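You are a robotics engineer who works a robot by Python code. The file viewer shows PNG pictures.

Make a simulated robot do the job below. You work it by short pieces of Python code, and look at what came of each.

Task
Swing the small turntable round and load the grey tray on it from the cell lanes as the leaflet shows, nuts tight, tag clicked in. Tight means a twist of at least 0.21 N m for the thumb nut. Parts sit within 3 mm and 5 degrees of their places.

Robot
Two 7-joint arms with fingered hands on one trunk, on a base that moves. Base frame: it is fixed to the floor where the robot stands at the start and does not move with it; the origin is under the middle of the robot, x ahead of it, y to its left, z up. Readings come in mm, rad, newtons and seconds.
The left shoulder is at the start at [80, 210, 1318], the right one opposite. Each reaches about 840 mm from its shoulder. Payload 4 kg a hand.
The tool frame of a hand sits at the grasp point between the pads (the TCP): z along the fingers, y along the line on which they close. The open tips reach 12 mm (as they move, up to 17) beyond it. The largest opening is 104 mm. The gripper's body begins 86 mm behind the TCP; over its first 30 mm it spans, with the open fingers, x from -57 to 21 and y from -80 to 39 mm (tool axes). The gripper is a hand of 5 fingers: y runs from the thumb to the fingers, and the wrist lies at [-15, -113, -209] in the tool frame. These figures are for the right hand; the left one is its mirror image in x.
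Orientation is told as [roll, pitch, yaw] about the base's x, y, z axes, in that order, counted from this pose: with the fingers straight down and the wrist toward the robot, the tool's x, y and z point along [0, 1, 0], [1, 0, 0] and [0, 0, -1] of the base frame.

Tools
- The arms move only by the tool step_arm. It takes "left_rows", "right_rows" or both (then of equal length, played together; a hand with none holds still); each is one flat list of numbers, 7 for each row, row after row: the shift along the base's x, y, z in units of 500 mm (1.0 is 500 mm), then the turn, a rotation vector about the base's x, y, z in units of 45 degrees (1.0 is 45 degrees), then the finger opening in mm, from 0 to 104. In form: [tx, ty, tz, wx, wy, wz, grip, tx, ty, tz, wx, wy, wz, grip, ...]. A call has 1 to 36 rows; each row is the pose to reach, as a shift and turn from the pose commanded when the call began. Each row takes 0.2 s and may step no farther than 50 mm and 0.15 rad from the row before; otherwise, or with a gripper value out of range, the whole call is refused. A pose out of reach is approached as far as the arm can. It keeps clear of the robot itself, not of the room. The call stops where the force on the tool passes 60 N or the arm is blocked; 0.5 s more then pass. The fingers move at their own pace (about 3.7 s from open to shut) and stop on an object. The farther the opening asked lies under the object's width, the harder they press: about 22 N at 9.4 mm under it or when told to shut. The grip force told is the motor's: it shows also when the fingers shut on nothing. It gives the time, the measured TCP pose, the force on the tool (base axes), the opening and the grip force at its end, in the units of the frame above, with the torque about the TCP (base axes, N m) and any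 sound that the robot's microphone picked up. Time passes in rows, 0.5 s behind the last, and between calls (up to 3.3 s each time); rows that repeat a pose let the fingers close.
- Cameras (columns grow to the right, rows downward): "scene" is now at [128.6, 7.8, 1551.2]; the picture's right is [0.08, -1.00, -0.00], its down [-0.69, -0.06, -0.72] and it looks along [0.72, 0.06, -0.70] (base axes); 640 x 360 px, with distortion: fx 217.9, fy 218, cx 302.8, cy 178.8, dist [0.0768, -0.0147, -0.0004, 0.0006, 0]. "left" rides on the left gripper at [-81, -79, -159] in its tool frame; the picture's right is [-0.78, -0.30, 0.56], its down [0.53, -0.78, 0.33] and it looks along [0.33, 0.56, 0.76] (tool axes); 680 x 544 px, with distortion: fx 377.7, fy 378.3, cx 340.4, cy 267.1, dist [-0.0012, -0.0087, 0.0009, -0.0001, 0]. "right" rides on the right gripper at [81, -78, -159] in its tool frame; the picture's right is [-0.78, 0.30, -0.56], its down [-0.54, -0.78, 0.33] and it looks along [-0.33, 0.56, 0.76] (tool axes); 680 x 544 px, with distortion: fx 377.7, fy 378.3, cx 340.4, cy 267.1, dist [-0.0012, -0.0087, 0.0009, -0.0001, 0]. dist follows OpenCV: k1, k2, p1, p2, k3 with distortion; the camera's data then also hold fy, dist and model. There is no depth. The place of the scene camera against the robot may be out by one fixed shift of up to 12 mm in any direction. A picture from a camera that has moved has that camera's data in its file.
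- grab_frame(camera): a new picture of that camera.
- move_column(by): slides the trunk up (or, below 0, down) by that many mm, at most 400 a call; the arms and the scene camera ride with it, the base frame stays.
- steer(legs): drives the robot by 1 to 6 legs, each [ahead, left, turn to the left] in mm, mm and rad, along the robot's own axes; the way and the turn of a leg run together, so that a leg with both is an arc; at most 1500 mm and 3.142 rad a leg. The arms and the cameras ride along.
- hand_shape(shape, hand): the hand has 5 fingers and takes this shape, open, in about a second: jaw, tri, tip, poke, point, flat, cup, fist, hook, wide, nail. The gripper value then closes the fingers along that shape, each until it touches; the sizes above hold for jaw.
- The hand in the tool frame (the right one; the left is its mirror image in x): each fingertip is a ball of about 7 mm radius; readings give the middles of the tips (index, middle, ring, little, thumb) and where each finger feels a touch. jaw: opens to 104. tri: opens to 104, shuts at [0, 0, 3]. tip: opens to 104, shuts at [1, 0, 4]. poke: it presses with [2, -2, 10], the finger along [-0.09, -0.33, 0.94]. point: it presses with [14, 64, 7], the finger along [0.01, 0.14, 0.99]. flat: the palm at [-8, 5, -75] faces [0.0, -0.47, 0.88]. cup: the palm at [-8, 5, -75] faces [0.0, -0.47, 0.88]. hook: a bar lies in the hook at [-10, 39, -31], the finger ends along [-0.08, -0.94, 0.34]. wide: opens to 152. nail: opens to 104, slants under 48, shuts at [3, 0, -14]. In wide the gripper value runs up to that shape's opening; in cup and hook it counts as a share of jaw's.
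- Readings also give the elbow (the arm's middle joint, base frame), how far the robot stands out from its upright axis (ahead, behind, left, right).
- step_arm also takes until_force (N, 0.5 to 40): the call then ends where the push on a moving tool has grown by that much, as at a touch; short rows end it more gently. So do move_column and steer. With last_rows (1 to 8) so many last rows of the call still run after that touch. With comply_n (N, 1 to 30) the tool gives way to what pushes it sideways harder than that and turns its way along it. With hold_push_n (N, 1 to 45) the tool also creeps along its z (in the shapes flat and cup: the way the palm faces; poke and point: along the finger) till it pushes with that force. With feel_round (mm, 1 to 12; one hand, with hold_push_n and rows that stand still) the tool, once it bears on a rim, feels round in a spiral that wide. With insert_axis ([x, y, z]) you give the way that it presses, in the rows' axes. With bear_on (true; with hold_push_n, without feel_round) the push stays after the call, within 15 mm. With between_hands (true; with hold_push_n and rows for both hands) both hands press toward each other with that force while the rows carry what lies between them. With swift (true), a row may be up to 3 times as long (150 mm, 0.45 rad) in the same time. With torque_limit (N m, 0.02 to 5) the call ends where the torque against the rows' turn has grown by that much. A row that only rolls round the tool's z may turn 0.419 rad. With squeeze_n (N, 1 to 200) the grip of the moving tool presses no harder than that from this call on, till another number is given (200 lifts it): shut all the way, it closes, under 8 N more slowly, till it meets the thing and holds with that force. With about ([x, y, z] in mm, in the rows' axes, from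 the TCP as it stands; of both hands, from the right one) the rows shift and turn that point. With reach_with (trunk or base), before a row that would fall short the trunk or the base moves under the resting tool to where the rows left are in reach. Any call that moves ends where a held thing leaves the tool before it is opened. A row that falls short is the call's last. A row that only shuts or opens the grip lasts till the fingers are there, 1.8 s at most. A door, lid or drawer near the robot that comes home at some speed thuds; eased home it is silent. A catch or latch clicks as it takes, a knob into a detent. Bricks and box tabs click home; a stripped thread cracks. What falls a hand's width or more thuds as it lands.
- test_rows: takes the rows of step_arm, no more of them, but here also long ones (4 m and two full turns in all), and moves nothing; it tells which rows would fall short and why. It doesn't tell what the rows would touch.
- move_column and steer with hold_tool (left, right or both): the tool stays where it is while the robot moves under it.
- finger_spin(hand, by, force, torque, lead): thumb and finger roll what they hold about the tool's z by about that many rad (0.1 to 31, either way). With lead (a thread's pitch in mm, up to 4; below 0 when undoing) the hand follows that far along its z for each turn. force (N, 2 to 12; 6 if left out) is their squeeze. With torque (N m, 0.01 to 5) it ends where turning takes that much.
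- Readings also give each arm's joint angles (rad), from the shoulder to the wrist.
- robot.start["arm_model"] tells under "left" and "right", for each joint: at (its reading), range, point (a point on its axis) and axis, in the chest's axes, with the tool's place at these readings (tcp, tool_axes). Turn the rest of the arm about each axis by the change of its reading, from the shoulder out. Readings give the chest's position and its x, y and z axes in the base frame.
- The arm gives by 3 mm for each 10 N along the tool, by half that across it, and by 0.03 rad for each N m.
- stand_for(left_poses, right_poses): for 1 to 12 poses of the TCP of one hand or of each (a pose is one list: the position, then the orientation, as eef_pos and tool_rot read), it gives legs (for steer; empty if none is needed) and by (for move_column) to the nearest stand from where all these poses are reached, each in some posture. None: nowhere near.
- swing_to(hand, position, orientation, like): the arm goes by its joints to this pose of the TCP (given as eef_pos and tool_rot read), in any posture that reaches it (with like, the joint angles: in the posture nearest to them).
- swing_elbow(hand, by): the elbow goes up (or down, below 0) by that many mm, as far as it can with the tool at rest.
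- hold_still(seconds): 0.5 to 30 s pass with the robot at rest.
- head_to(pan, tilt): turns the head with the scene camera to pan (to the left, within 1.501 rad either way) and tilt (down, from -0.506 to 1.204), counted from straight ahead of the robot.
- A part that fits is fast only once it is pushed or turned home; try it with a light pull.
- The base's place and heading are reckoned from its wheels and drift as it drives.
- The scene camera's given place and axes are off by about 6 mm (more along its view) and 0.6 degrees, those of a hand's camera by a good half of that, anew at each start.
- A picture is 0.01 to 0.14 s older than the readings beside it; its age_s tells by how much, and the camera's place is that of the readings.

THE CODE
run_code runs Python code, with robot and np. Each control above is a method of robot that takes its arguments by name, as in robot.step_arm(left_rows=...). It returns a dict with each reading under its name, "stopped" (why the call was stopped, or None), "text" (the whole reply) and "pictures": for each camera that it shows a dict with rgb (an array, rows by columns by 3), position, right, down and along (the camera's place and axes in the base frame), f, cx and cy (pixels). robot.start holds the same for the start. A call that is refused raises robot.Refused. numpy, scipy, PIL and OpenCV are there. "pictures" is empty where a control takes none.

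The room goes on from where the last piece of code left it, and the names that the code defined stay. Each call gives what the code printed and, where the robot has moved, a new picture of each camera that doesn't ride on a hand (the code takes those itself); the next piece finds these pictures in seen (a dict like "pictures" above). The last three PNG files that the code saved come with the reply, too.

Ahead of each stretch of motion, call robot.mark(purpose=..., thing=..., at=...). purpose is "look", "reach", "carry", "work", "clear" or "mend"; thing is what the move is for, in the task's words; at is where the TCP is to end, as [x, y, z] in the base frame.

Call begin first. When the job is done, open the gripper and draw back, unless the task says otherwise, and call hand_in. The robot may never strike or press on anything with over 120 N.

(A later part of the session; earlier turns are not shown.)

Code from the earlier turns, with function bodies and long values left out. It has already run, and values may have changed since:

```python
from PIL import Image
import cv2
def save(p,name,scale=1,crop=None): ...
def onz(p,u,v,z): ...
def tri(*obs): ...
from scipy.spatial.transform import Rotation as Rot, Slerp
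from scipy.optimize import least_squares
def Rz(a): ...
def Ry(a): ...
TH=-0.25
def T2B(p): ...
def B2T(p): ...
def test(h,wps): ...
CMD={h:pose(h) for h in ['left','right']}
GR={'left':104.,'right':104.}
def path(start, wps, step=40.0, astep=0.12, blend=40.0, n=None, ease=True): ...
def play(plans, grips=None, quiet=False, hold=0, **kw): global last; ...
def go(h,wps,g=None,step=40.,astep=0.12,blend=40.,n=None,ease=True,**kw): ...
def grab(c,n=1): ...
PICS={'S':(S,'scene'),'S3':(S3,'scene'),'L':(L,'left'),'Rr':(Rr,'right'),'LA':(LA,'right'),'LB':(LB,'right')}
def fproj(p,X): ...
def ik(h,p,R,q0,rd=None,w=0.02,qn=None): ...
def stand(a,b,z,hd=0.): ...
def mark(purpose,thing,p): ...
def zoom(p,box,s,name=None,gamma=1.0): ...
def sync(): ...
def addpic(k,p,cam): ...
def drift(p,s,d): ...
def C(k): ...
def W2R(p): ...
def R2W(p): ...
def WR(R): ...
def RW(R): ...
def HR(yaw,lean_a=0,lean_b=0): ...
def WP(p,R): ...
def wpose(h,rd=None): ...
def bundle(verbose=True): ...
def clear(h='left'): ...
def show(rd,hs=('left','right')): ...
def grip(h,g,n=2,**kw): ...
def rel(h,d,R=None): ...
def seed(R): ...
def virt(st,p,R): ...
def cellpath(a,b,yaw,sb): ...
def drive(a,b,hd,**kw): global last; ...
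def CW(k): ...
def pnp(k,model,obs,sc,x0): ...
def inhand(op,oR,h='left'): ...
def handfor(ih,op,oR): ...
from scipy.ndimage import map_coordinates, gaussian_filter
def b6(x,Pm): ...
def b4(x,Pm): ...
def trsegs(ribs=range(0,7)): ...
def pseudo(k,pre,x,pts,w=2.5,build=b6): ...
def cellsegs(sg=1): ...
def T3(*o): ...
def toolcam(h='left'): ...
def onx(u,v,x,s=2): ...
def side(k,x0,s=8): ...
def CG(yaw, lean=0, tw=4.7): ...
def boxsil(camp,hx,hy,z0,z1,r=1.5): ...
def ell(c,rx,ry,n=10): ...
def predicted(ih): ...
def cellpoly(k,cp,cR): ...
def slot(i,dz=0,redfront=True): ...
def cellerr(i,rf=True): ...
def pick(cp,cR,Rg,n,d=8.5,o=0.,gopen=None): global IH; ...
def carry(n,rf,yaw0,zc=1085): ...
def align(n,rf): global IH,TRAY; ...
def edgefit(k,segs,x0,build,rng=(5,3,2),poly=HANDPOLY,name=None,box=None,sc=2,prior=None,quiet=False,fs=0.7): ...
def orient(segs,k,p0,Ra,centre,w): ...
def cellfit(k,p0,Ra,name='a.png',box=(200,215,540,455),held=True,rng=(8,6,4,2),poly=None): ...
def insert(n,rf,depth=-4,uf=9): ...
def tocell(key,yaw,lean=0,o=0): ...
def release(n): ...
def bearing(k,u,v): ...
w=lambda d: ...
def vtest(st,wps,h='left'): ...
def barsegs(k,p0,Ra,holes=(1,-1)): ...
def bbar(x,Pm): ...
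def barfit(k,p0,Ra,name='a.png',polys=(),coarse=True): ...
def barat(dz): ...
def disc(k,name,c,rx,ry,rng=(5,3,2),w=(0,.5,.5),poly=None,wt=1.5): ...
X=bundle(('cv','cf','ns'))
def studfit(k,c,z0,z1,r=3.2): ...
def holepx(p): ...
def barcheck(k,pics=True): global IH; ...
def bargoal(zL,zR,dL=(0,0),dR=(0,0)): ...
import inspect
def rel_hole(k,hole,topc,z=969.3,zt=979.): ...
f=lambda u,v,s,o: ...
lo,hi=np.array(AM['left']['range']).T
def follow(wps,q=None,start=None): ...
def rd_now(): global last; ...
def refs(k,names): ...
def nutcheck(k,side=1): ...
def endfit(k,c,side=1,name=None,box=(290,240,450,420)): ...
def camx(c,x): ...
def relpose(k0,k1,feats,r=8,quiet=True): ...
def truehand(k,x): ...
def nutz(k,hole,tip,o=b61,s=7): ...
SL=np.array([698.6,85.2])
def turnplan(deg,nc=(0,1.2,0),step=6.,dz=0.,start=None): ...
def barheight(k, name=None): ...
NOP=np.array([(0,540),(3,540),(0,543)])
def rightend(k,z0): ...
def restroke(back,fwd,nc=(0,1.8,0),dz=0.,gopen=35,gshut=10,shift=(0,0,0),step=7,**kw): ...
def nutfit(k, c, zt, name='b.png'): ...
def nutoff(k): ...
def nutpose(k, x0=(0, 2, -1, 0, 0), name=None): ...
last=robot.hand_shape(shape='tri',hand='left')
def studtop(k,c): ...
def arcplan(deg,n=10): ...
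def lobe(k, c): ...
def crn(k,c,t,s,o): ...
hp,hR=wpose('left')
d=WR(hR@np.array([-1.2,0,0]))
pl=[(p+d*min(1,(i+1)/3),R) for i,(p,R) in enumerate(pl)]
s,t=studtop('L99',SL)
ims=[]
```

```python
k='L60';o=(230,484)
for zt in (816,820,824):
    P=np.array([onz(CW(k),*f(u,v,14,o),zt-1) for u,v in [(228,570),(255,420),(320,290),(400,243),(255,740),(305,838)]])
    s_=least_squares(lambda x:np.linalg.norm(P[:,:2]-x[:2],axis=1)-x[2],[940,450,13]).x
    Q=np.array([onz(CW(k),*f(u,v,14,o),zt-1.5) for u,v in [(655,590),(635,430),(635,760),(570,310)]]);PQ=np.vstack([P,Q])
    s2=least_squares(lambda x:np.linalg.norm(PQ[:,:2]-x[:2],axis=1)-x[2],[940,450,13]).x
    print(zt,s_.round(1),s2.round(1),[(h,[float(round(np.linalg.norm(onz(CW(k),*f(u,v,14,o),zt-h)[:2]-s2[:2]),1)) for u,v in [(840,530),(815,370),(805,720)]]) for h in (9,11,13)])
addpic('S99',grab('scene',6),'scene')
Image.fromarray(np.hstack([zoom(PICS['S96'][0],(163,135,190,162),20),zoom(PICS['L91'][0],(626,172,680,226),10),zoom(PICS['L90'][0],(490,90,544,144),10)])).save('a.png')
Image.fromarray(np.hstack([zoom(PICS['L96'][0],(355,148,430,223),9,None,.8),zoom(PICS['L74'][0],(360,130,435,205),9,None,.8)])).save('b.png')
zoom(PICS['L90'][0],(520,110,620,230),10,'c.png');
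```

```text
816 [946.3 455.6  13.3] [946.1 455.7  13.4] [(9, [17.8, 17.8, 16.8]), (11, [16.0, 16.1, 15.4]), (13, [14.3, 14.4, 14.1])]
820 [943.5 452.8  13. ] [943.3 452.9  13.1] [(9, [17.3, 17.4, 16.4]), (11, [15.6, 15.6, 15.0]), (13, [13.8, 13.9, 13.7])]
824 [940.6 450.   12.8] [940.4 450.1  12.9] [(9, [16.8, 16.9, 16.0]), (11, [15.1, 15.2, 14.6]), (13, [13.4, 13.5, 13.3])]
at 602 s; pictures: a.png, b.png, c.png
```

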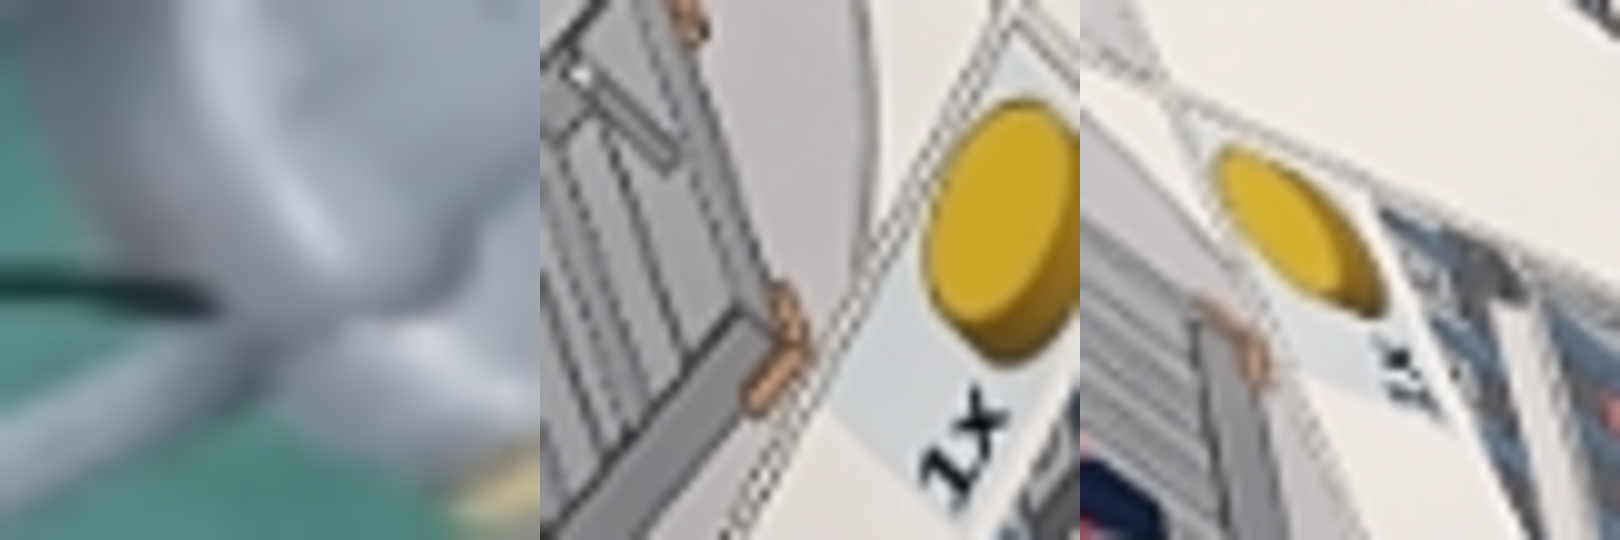

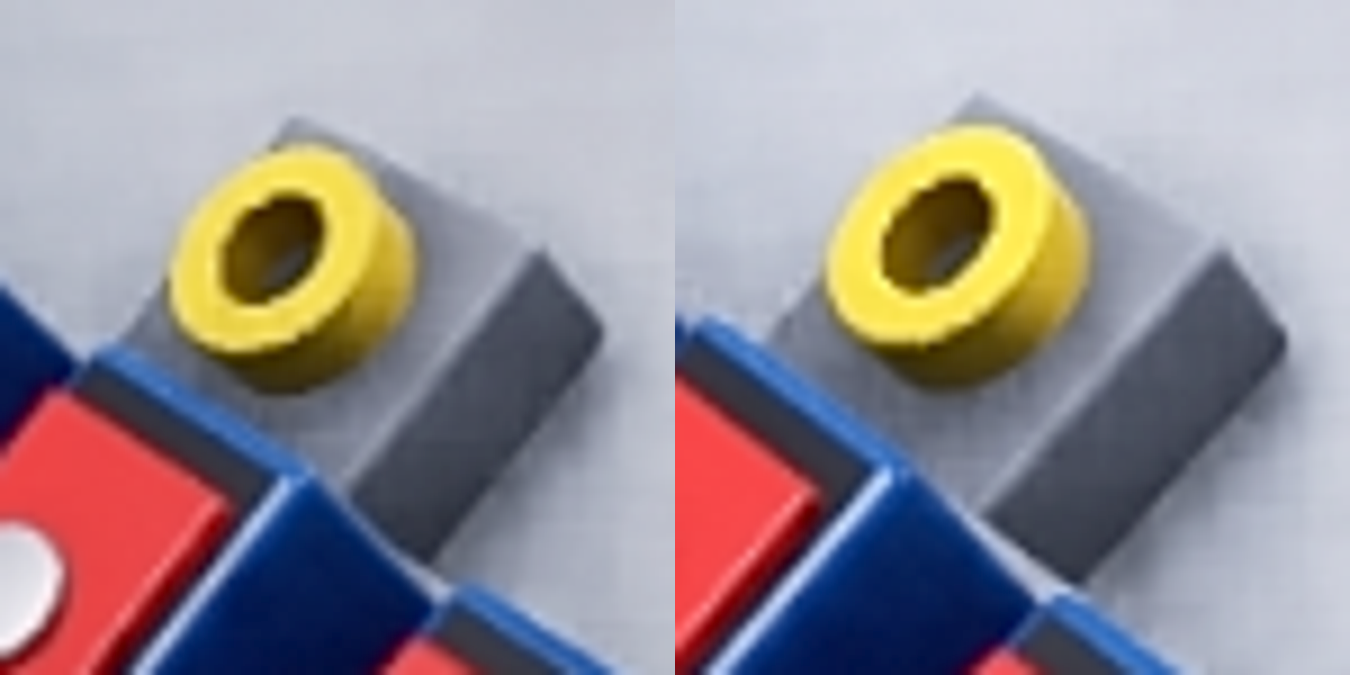

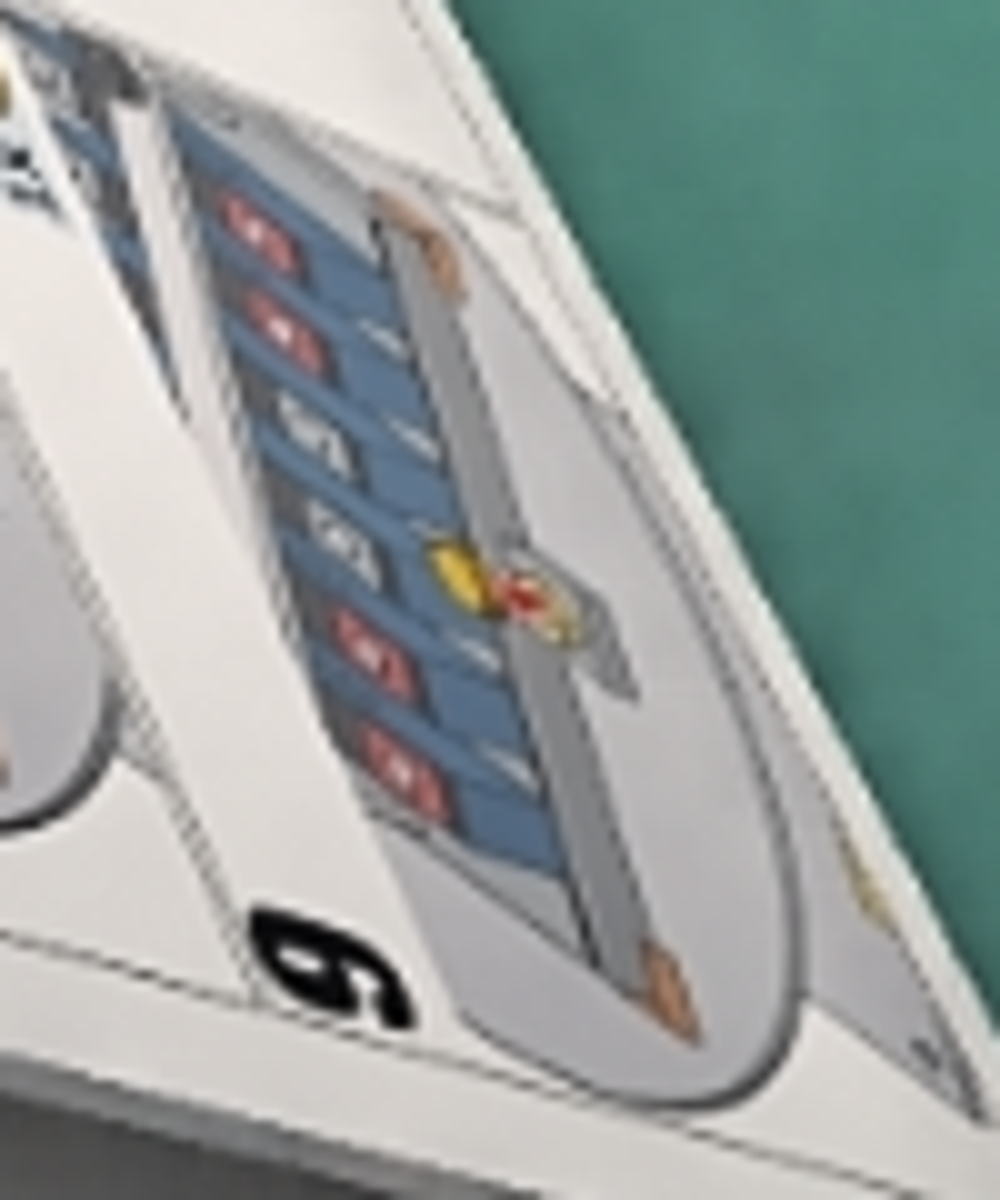

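```python
def TG(yaw,phi=28): return HR(yaw)@Ry(np.radians(phi))
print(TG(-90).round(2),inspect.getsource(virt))
PT=np.array([940.4,450.1,819.]);PS=np.array([596.2,-59.7,896.])
q0=np.array(last['left_joint angles']);qn=np.array([0.3,0.7,-0.7,1.8,0.5,-1.2,0.])
res=[]
for stn in [(330,120,1311,0),(330,120,1311,-.18),(300,160,1311,-.18),(350,60,1311,-.18),(300,60,1311,0),(300,60,1311,-.18),(280,0,1311,0)]:
    sd=stand(*stn);out=[]
    for P,yaws in ((PT,(-70,-45,-20)),(PS,(-100,-80,-60))):
        for y in yaws:
            q,e=ik('left',T2B(P),Rz(TH)@TG(y),q0,sd,w=.02,qn=q0);out.append((y,float(round(np.minimum(q-lo,hi-q).min(),2)),float(round(e,2)),vtest(stn,[(P+[0,0,120],TG(y)),(P,TG(y))])[:9]))
    print(stn,out)
```

```text
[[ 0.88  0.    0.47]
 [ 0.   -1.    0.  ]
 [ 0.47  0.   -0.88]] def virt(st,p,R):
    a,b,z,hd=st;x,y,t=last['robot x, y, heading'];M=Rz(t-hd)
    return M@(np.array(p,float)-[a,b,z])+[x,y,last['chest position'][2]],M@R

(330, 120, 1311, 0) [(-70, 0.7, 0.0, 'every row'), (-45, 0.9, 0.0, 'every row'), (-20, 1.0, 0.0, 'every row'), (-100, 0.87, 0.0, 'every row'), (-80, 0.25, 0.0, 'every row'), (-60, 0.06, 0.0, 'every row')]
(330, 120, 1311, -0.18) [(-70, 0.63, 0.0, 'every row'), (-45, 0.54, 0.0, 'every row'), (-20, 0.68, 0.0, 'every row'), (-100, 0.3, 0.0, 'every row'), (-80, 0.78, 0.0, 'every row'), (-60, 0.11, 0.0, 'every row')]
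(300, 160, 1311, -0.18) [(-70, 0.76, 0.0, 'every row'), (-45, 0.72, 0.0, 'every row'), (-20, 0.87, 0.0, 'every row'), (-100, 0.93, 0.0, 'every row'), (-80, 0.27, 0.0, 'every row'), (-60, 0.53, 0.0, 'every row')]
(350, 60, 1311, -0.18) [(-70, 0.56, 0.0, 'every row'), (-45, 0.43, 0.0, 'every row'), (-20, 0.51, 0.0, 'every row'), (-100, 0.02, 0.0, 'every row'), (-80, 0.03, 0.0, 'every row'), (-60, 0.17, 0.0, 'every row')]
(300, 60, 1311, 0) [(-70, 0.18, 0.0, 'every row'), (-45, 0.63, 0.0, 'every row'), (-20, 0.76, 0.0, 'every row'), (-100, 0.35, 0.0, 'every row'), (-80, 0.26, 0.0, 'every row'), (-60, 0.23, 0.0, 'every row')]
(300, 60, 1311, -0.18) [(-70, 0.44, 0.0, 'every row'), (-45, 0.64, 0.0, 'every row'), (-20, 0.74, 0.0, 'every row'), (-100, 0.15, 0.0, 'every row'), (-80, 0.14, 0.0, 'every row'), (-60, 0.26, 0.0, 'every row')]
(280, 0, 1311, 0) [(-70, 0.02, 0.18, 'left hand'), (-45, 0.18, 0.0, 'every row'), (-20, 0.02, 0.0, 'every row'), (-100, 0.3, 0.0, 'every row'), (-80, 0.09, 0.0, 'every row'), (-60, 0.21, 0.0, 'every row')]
at 602 s; pictures: scene
```

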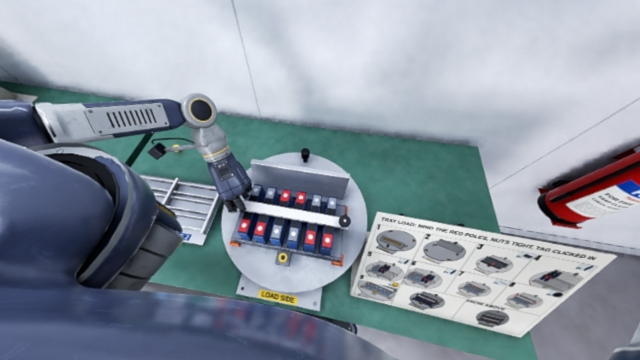

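```python
sync()
mark('clear','thumb nut',W2R((730,110,1045)))
un=turnplan(12,nc=(-1.5,1.,0),step=5);e=un[-1];ew=R2W(e[0]);eR=RW(e[1])
rd=play({'left':un+[e]},{'left':[0]*(len(un)-1)+[22,44]},quiet=True)
rd=go('left',[WP(ew+[0,0,40],eR),WP((740,110,1050),TG(-105,10))],step=25,blend=12)
addpic('S100',grab('scene',10),'scene');Image.fromarray(np.hstack([zoom(PICS[k][0],(210,140,380,310),4) for k in ('S80','S100')])).save('c.png')
addpic('L100',grab('left',4),'left');save(PICS['L100'][0],'l.png',2)
mark('reach','tag',W2R(PT))
drive(300,150,-0.18);clear('right')
```

```text
t 606.2 stopped: None
left W [ 738.8  108.6 1051.3] rpy [   9.9    0.4 -106.1] F [-0.   0.4 -0.4] M [-0.01  0.03 -0.01] w 43.9 gf 0.1 q [ 1.78  1.61 -1.81  1.98  2.18 -1.18 -1.74]
t 608.9 stopped: None
left W [ 646.1  397.6 1051. ] rpy [  10.1    0.3 -106.1] F [0.9 0.4 0. ] M [0.02 0.01 0.02] w 43.9 gf 0.1 q [ 1.78  1.61 -1.81  1.98  2.18 -1.18 -1.74]
right W [ 777.2 -596.7 1141.1] rpy [ -0.    0.1 -40. ] F [-0.3 -0.1  0.6] M [-0.02 -0.03  0.  ] w 0.0 gf 0.0 q [ 0.73  1.4   0.15  0.48  0.02 -1.25 -0.29]
base W [301.5 143.8   0. ] -0.1786 chest z 1312.8
elbowW [ 525. -299. 1243.] wristW [ 678. -535. 1351.] leaflet gap [240. 237. 227.]
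at 609 s; pictures: scene, c.png, l.png
```

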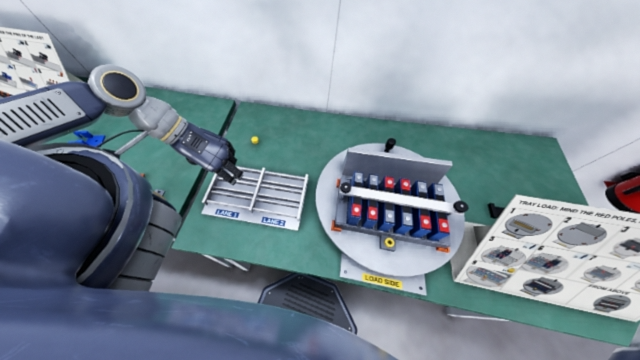

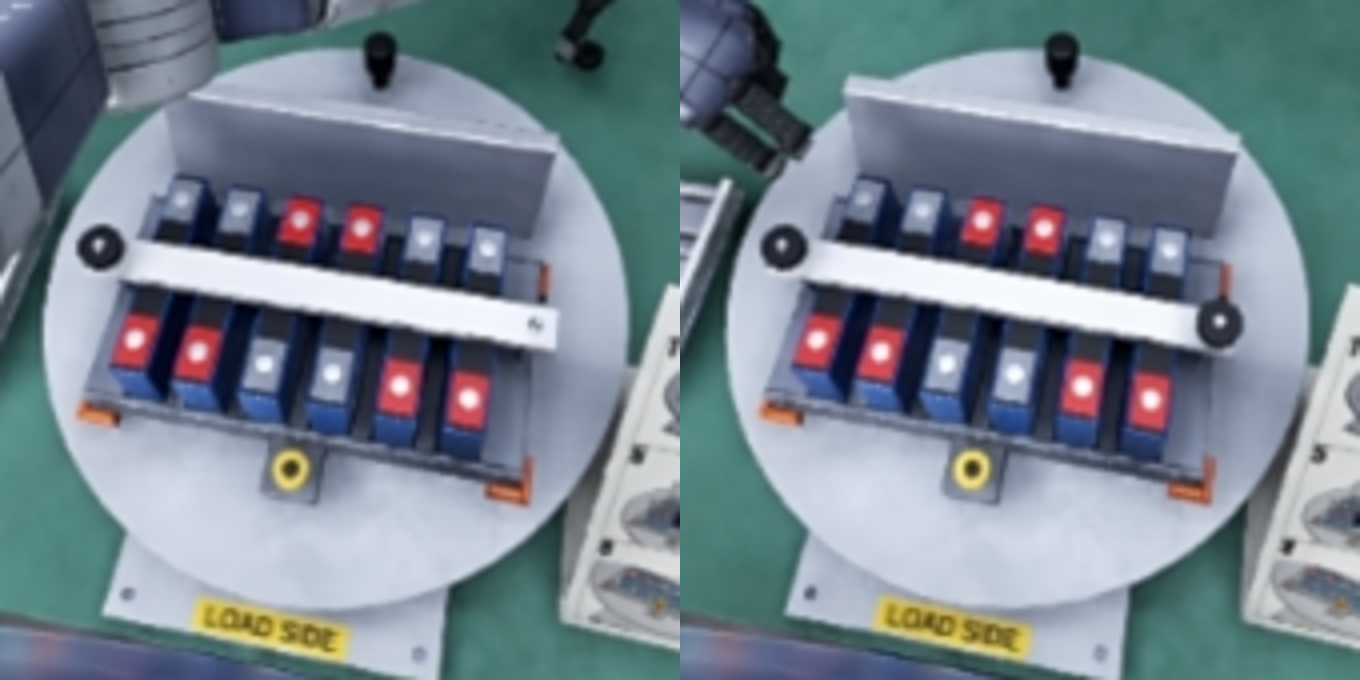

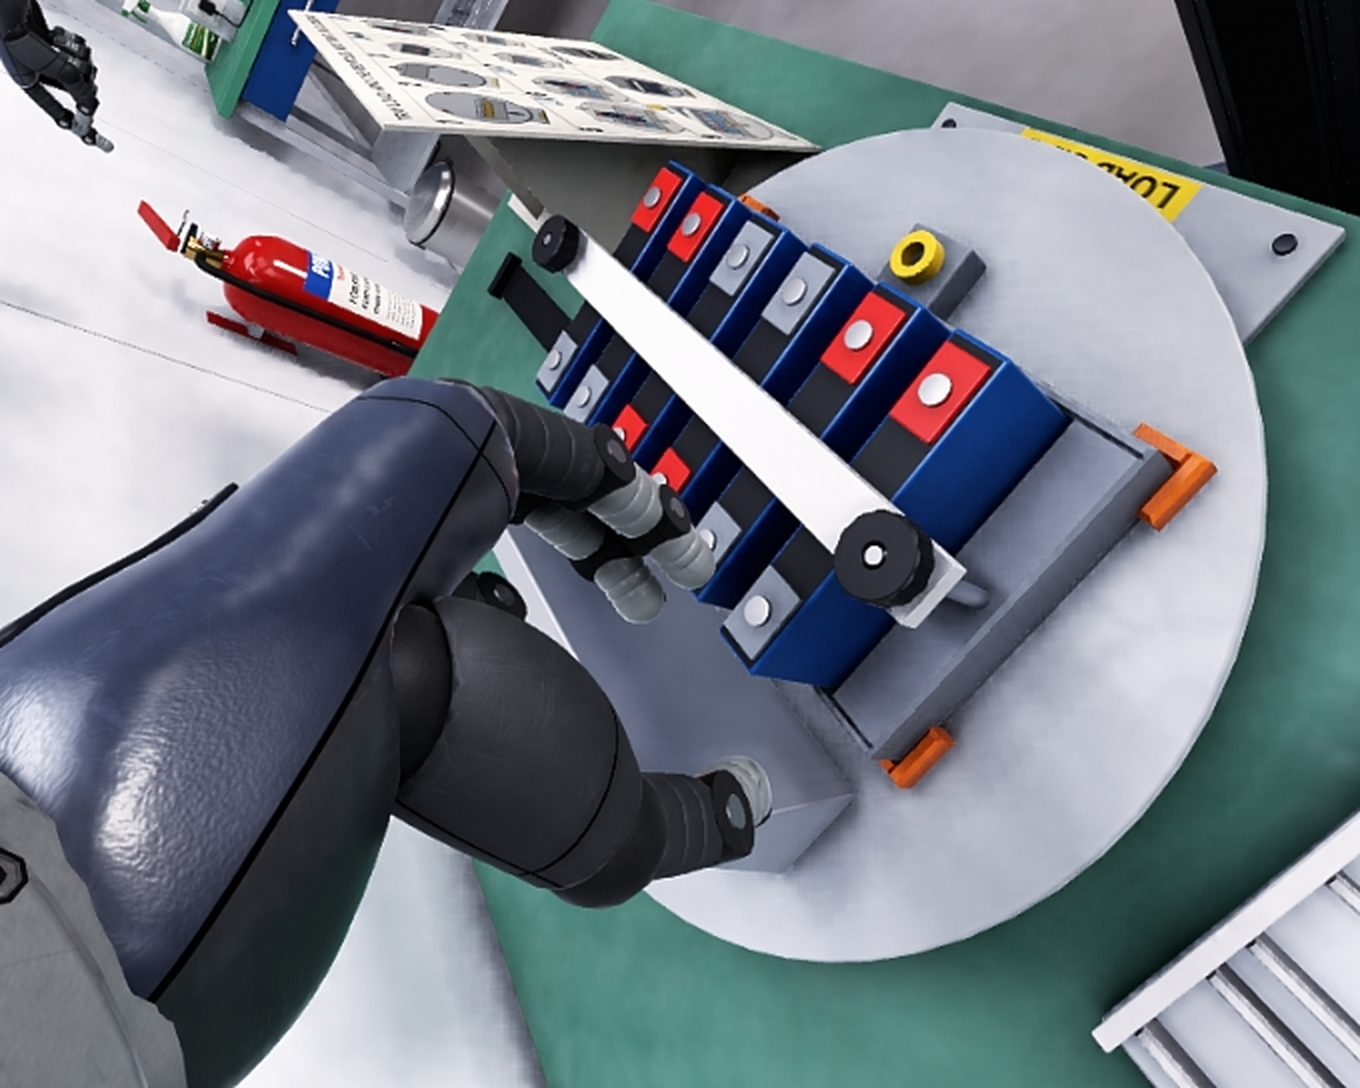

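```python
addpic('S101',grab('scene',10),'scene')
def blob(k,P,r,w):
    I=PICS[k][0]['rgb'].astype(float)@np.array(w,float);u=fproj(CW(k),P)[0]
    for _ in range(4):
        g=np.mgrid[-r:r+.01:.25,-r:r+.01:.25].reshape(2,-1).T;g=g[np.linalg.norm(g,axis=1)<=r]+u;v=map_coordinates(I,[g[:,1],g[:,0]],order=1);v=np.clip(v-(v.min()*.4+v.max()*.6),0,None);u=(g*v[:,None]).sum(0)/v.sum()
    return onz(CW(k),*u,P[2])
A_=[];B_=[]
for n,P,r,w in [('cf1',B2T(X['cf1']),3.5,(0,.5,.5)),('cf2',B2T(X['cf2']),3.5,(0,.5,.5)),('cf5',B2T(X['cf5']),3.5,(0,.5,.5)),('cf6',B2T(X['cf6']),3.5,(0,.5,.5)),('seat',B2T(X['nseat']),8,(.5,.5,-1)),('tag',np.array([940.4,450.1,817]),8,(.5,.5,-1))]:
    a,b=blob('S59' if n=='tag' else 'S100',P,r,w),blob('S101',P,r,w);print(n,a.round(1),(b-a).round(1));A_.append(a);B_.append(b)
zoom(PICS['S101'][0],(240,125,270,155),24,'a.png');
```

```text
cf1 [647.2  50.2 958.6] [0.1 1.  0. ]
cf2 [646.    7.1 958.9] [0.1 1.3 0. ]
cf5 [ 646.2 -125.4  958. ] [-0.6  1.2  0. ]
cf6 [ 645.3 -168.8  959. ] [-1.2  1.4  0. ]
seat [597.3 -57.9 885.2] [-0.9  1.9  0. ]
tag [941.6 450.4 817. ] [ 2.7 -0.4  0. ]
at 609 s; pictures: a.png
```

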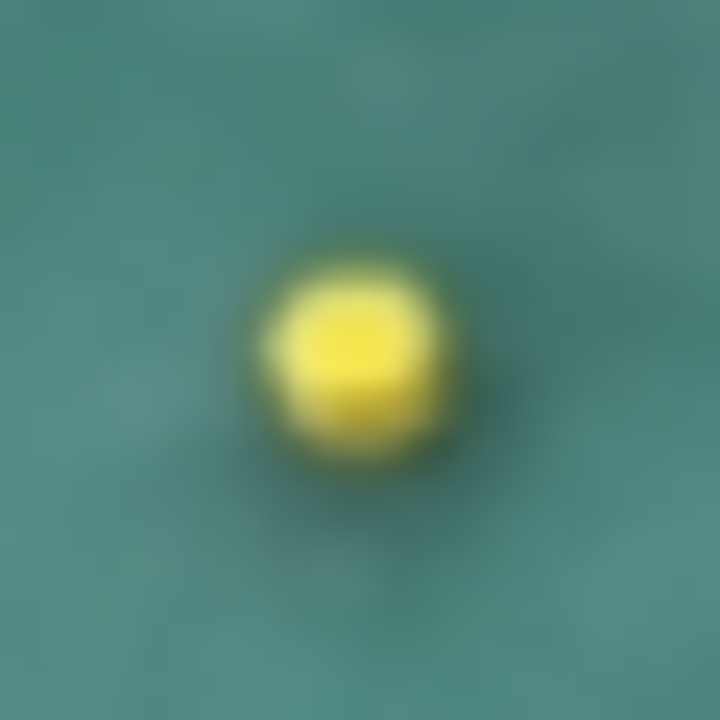

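```python
RG=TG(-60,28);PC_=np.array([0,0,3.3]);TP=np.array([943.,450.,817.])
wps=[WP((840,440,1010),TG(-72,24)),WP(TP+[0,0,100]-RG@PC_,RG),WP(TP+[0,0,55]-RG@PC_,RG)]
print(test('left',wps+[WP(TP,RG)]).split('\n')[0])
mark('reach','tag',W2R(TP))
rd=go('left',wps,g=70,step=36,blend=30)
last=robot.hand_shape(shape='tip',hand='left');GR['left']=104;show(last,['left'])
addpic('L102',grab('left',5),'left');save(PICS['L102'][0],'l.png',2)
u=fproj(CW('L102'),TP)[0];b102=(int(u[0])-45,int(u[1])-45,int(u[0])+45,int(u[1])+45);print(b102);zoom(PICS['L102'][0],b102,12,'a.png',1.);
```

```text
every row is in reach
t 612.5 stopped: None
left W [941.6 448.3 875.4] rpy [ 27.6  -0.1 -60.2] F [0.3 0.1 0.5] M [0.02 0.02 0.01] w 69.0 gf 0.1 q [ 1.19  1.17 -1.92  1.11  1.87 -0.38 -1.41]
t 613.4 stopped: None
left W [941.6 448.3 875.4] rpy [ 27.7  -0.1 -60.2] F [ 0.2 -0.1 -0.2] M [ 0.   -0.01 -0.01] w 99.7 gf 0.1 q [ 1.19  1.17 -1.92  1.11  1.87 -0.38 -1.41]
(383, 289, 473, 379)
at 613 s; pictures: scene, l.png, a.png
```

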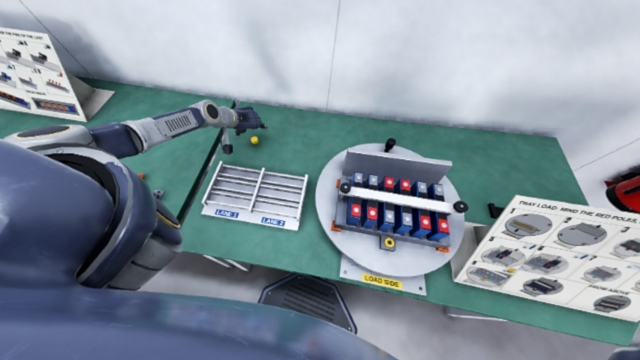

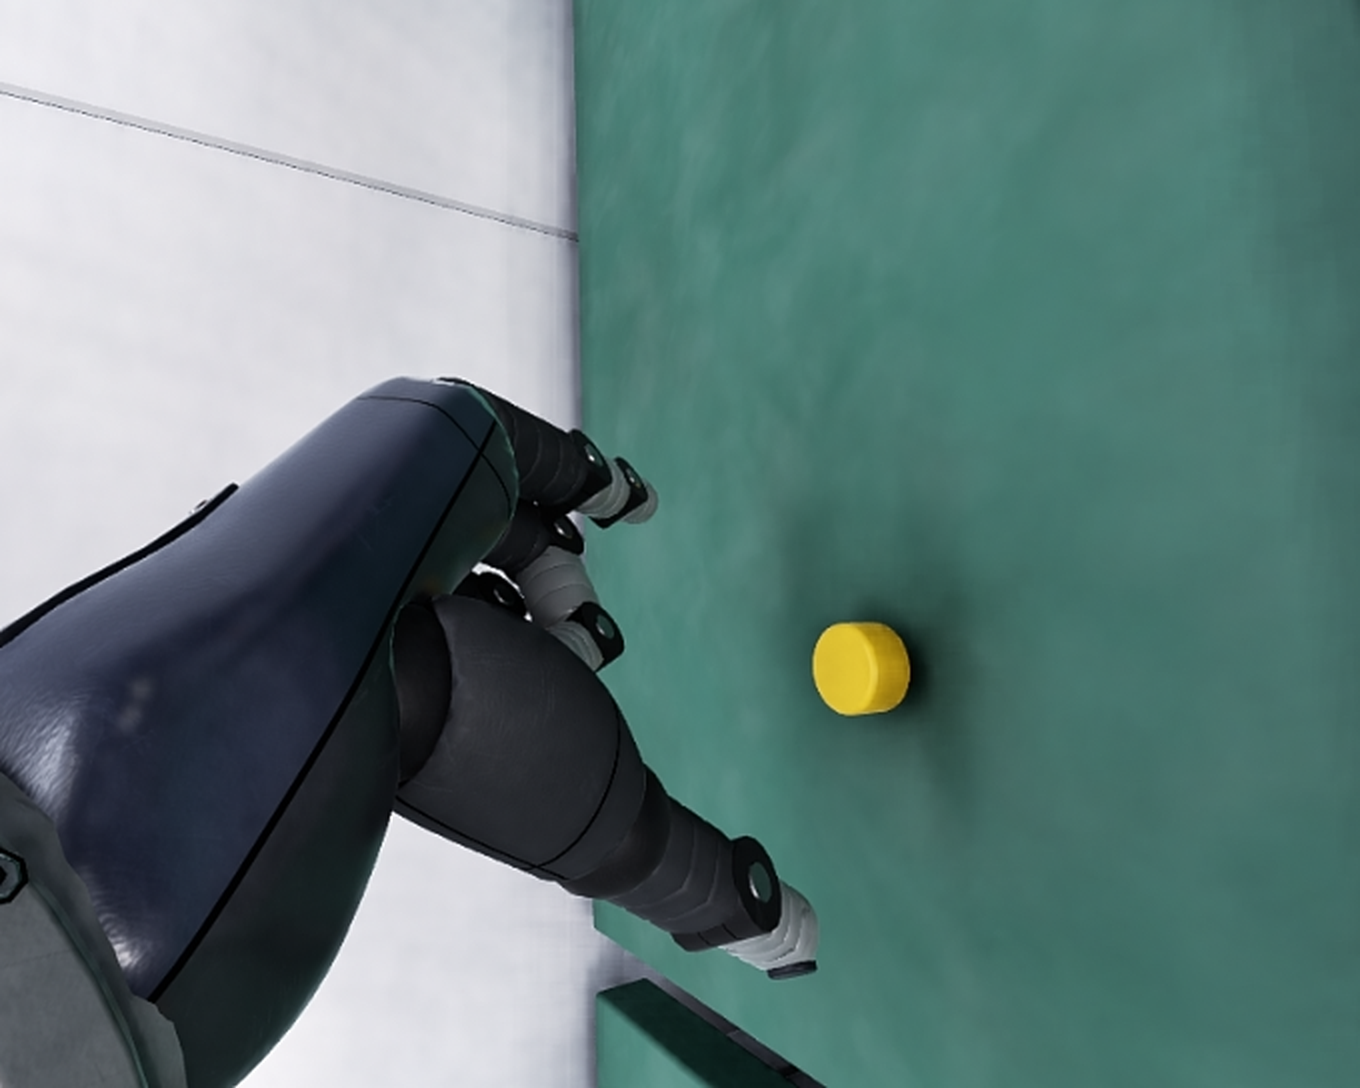

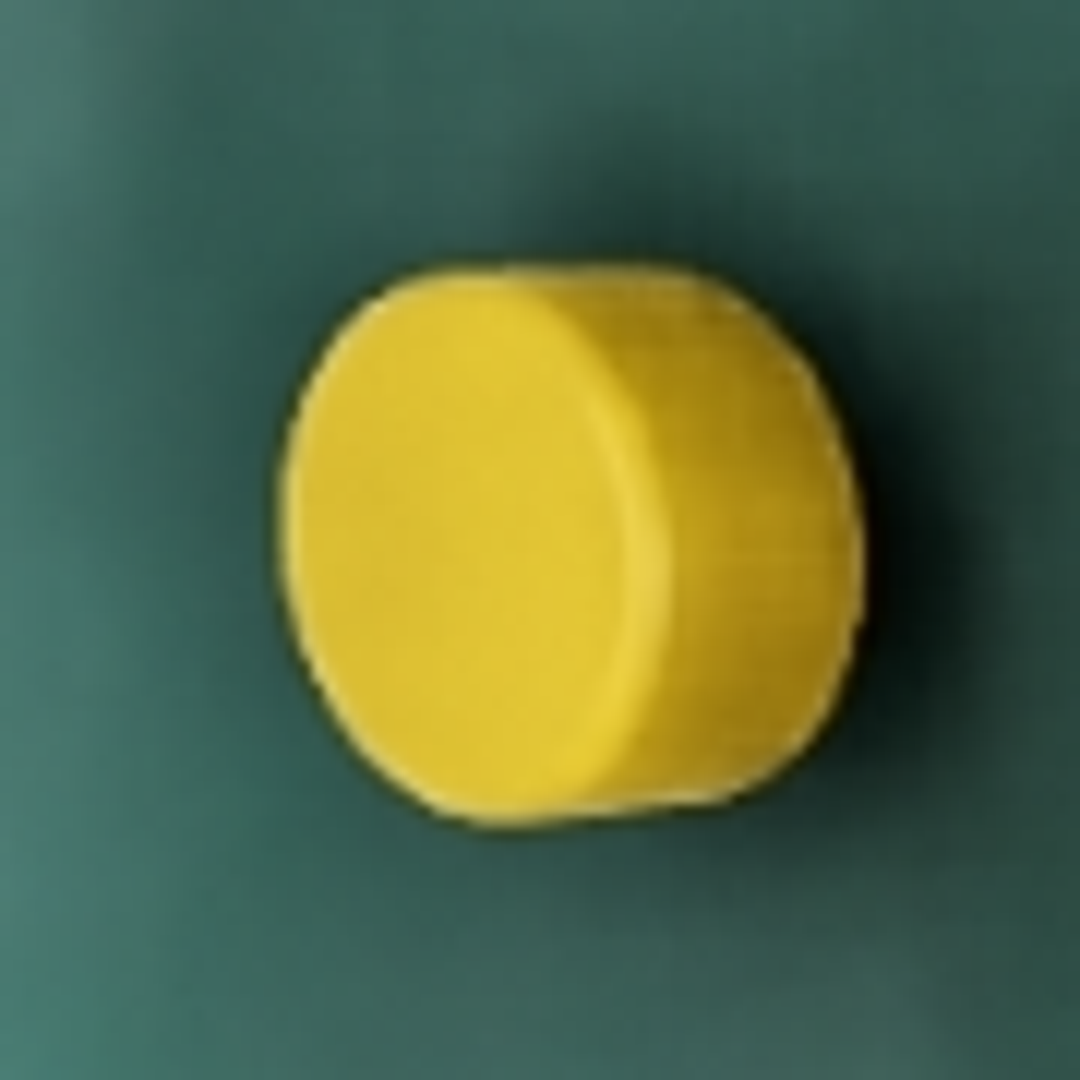

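```python
YW=(.5,.3,-.5)
def tagfit(k,c,r=13.,hh=6.,name=None,box=(290,240,450,420),poly=None,free_tilt=False,tilt=(0,0),arcs=((-85,85),(95,265)),sides=(1,-1),rng=(8,5,3,1.5),w=YW):
    # c: centre of the cap (W); its height is held; returns centre, radius, half height
    c=np.array(c,float);cam=CW(k)['position'];d=np.arctan2(*(c[:2]-cam[:2])[::-1]);sg=[]
    for (t0,t1),z in zip(arcs,(hh,-hh)):
        t=d+np.radians(np.linspace(t0,t1,15));P_=np.c_[r*np.cos(t),r*np.sin(t),0*t+z];sg+=[(P_[i],P_[i+1],0) for i in range(14)]
    for s_ in sides:
        t=d+s_*np.radians(93);sg+=[(np.array([r*np.cos(t),r*np.sin(t),hh]),np.array([r*np.cos(t),r*np.sin(t),-hh]),0)]*2
    sg=orient(sg,k,c,np.eye(3),(0,0,0),w)
    if free_tilt: bld=lambda x,Pm:Rot.from_rotvec([x[3],x[4],0]).apply(Pm*x[2])+c+[x[0],x[1],0];x0=[0,0,1,*tilt]
    else: bld=lambda x,Pm:Pm*[x[2],x[2],x[3]]+c+[x[0],x[1],0];x0=[0,0,1,1]
    x=edgefit(k,sg,x0,bld,rng=rng,poly=NOP if poly is None else poly,quiet=True,name=name,box=box,sc=7,fs=.4)
    cc=c+[x[0],x[1],0];p,R=truehand(k,np.zeros(6))
    print(k,'centre',cc.round(2),'r',(r*x[2]).round(2),('tilt',np.degrees(x[3:]).round(1)) if free_tilt else ('hh',(hh*x[3]).round(2)),'in tool',(R.T@(cc-p)).round(2));return cc,x
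c102,_=tagfit('L102',TP,name='a.png',box=b102);c60,_=tagfit('L60',[940.4,450.1,817])
pl=path(CMD['left'],[WP(c102+[0,0,36]-RG@PC_,RG),WP(c102+[0,0,15]-RG@PC_,RG)],step=5,blend=8);print(len(pl))
rd=play({'left':pl},{'left':42});print(last['left_fingertips'],last.get('left_touch'))
addpic('L103',grab('left',5),'left');c103,_=tagfit('L103',c102,name='b.png')
print(tri(*[(CW(k),*fproj(CW(k),c)[0]) for k,c in (('L102',c102),('L103',c103))]))
```

```text
L102 centre [942.4  449.41 817.  ] r 12.83 ('hh', np.float64(6.52)) in tool [-25.8   -1.72  52.15]
L60 centre [940.11 449.63 817.  ] r 12.96 ('hh', np.float64(6.56)) in tool [123.89 -56.46  56.69]
10
t 615.8 stopped: None
left W [941.3 447.1 835. ] rpy [ 27.6  -0.1 -60.2] F [-0.2  0.6  0.2] M [-0.   -0.03  0.07] w 43.1 gf 0.0 q [ 1.16  1.04 -1.84  0.98  1.88 -0.39 -1.57]
[[0.1, 28.0, 4.0], [9.8, -4.0, -46.9], [25.8, -6.4, -55.2], [37.0, -8.3, -60.6], [0.2, -29.6, 3.2]] None
L103 centre [942.24 450.17 817.  ] r 12.7 ('hh', np.float64(6.73)) in tool [-6.41 -3.   17.38]
(array([942.5, 449.8, 816.8]), [0.4, 0.4])
at 616 s; pictures: scene, a.png, b.png
```

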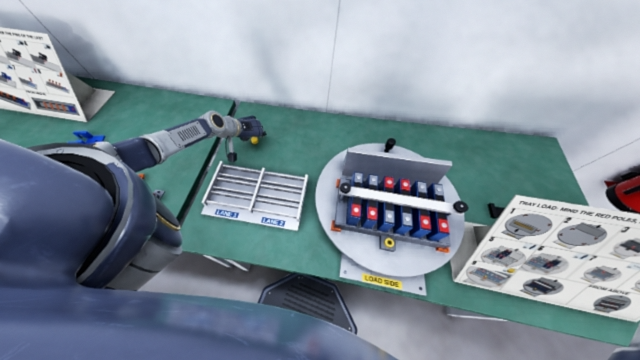

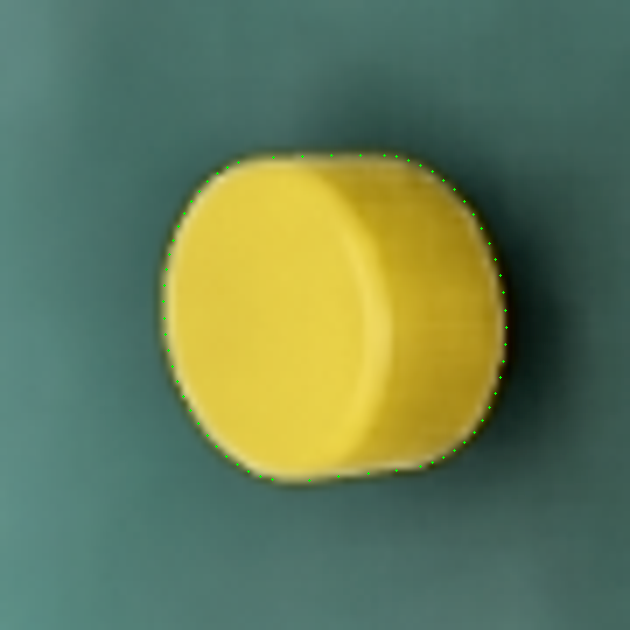

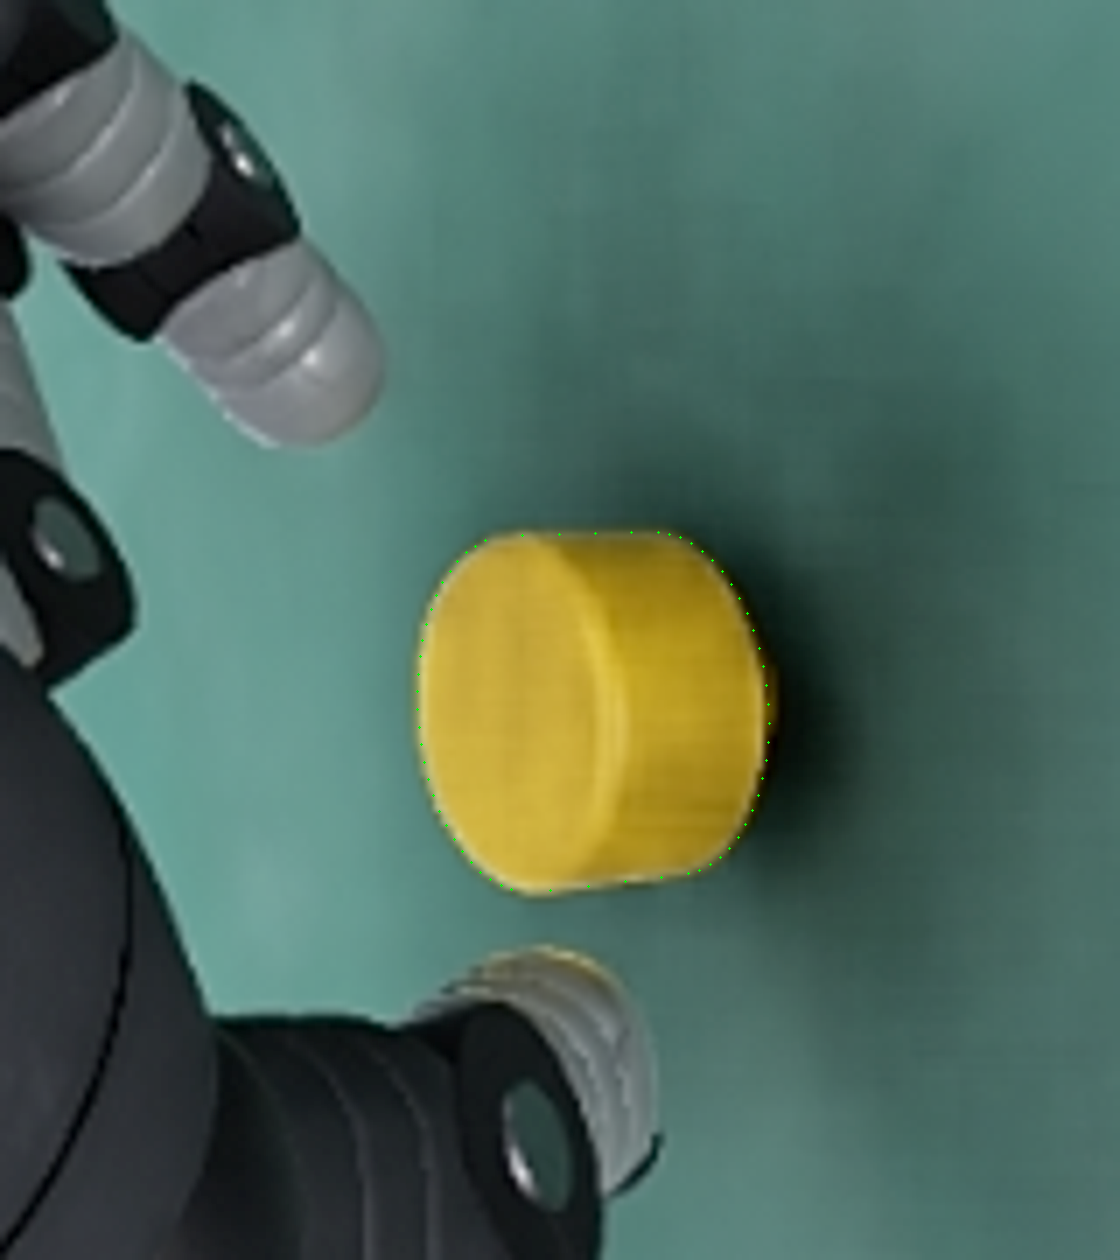

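```python
c103,_=tagfit('L103',[946.7,450.3,814.],hh=6.8)
p,R=truehand('L103',np.zeros(6));d=c103+[0,0,.7]-(p+R@PC_);print(d)
rd=go('left',[rel('left',d*[.9,.9,.45]),rel('left',d)],g=38,step=5,blend=4);print(last['left_fingertips'],last.get('left_touch'))
addpic('L104',grab('left',5),'left');c104,_=tagfit('L104',c103,hh=6.8,name='b.png')
```

```text
L103 centre [946.33 450.37 814.  ] r 13.03 ('hh', np.float64(6.9)) in tool [-4.56 -1.15 21.74]
[  3.347   3.193 -17.751]
t 617.3 stopped: None
left W [944.5 450.4 817.8] rpy [ 27.6  -0.1 -60.2] F [-0.1 -0.  -0.3] M [ 0.01  0.01 -0.01] w 36.1 gf 0.0 q [ 1.13  0.98 -1.77  0.9   1.9  -0.42 -1.68]
[[0.1, 25.9, 3.6], [9.8, -4.0, -46.9], [25.8, -6.4, -55.2], [37.1, -8.2, -62.0], [0.2, -27.0, 2.9]] None
L104 centre [945.82 449.83 814.  ] r 12.97 ('hh', np.float64(6.84)) in tool [-0.94  0.21  3.11]
at 617 s; pictures: scene, b.png
```

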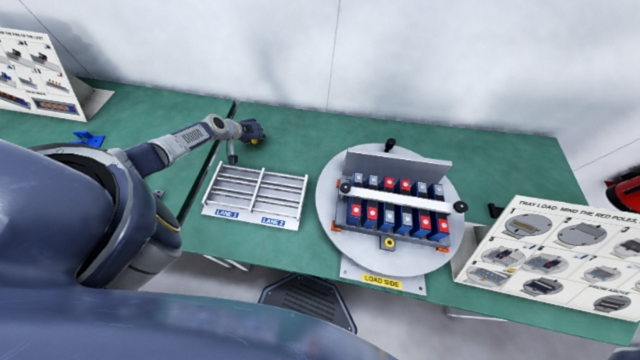

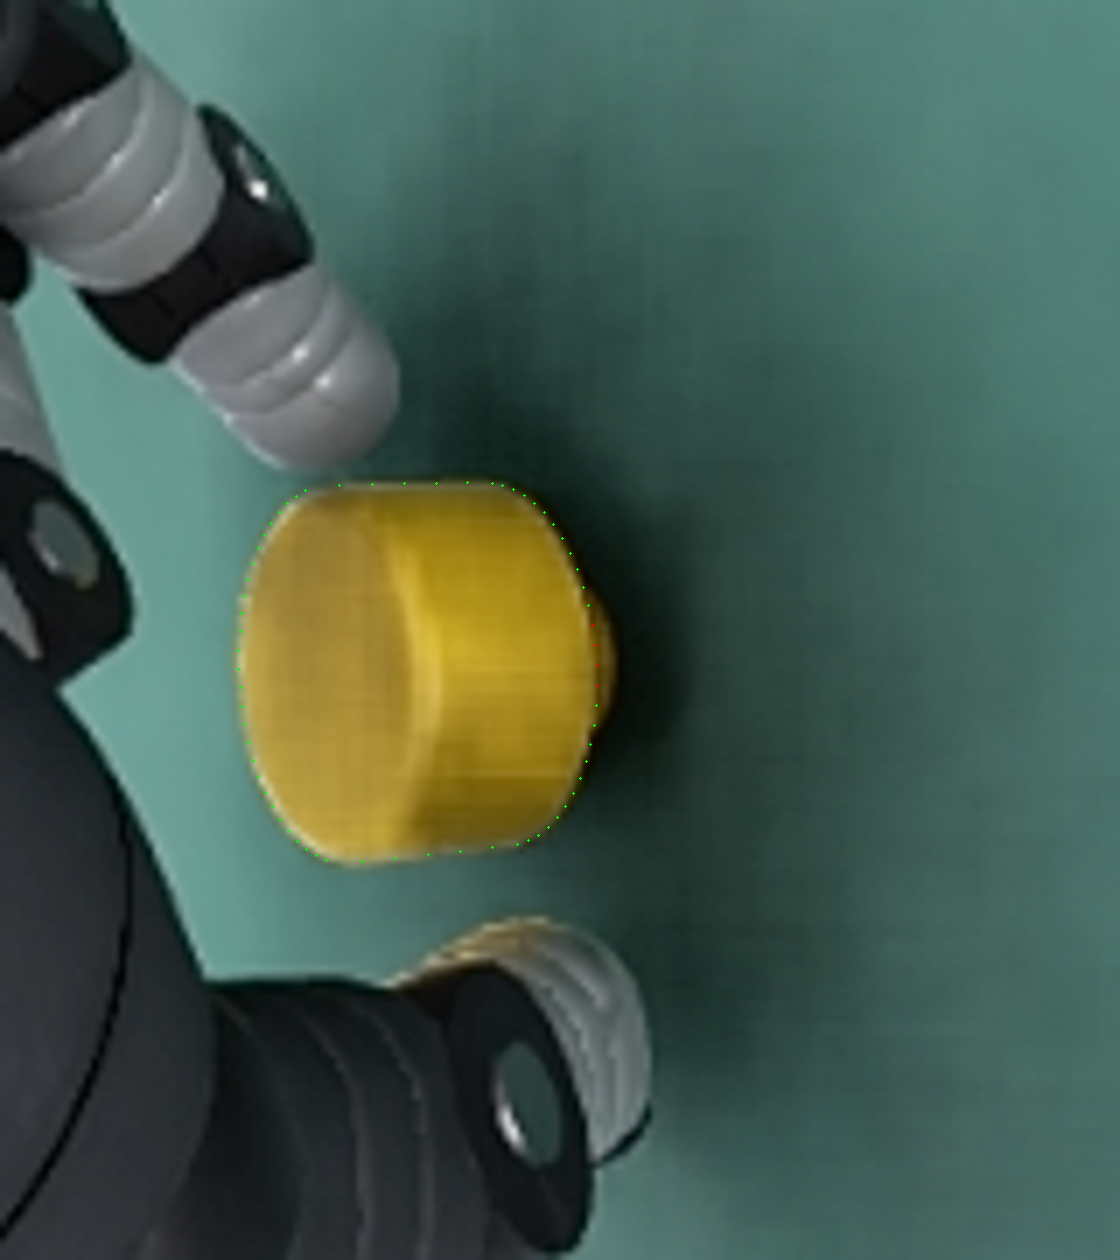

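```python
rd=grip('left',0,3,squeeze_n=7)
print(last['left_fingertips'],last.get('left_touch'))
TPOLY=np.array([(300,372),(335,365),(350,354),(368,354),(380,365),(380,400),(300,420)])
addpic('L105',grab('left',5),'left');c105,_=tagfit('L105',c104,hh=6.85,name='b.png',poly=TPOLY,free_tilt=True)
```

```text
t 619.2 stopped: None
left W [945.8 450.5 817.4] rpy [ 27.7  -0.1 -60.2] F [0.3 0.6 0.8] M [-0.02  0.03 -0.02] w 20.4 gf 7.2 q [ 1.13  0.98 -1.77  0.89  1.91 -0.42 -1.68]
  > left_mean force: [-0.09, 0.16, 0.32]
  > left_touch: [[-0.3, 12.7, 4.1], -, -, -, [-0.2, -12.4, 3.9]]
  > right_mean force: [-0.21, -0.01, 0.08]
[[0.0, 18.1, 4.9], [8.0, -2.4, -55.0], [24.9, -7.6, -63.1], [36.1, -6.2, -69.2], [0.4, -17.6, 3.5]] [[-0.3, 12.7, 4.1], None, None, None, [-0.2, -12.4, 3.9]]
L105 centre [944.9  449.42 814.  ] r 12.83 ('tilt', array([-0.8, -1.5])) in tool [-1.24 -0.    2.32]
at 619 s; pictures: scene, b.png
```

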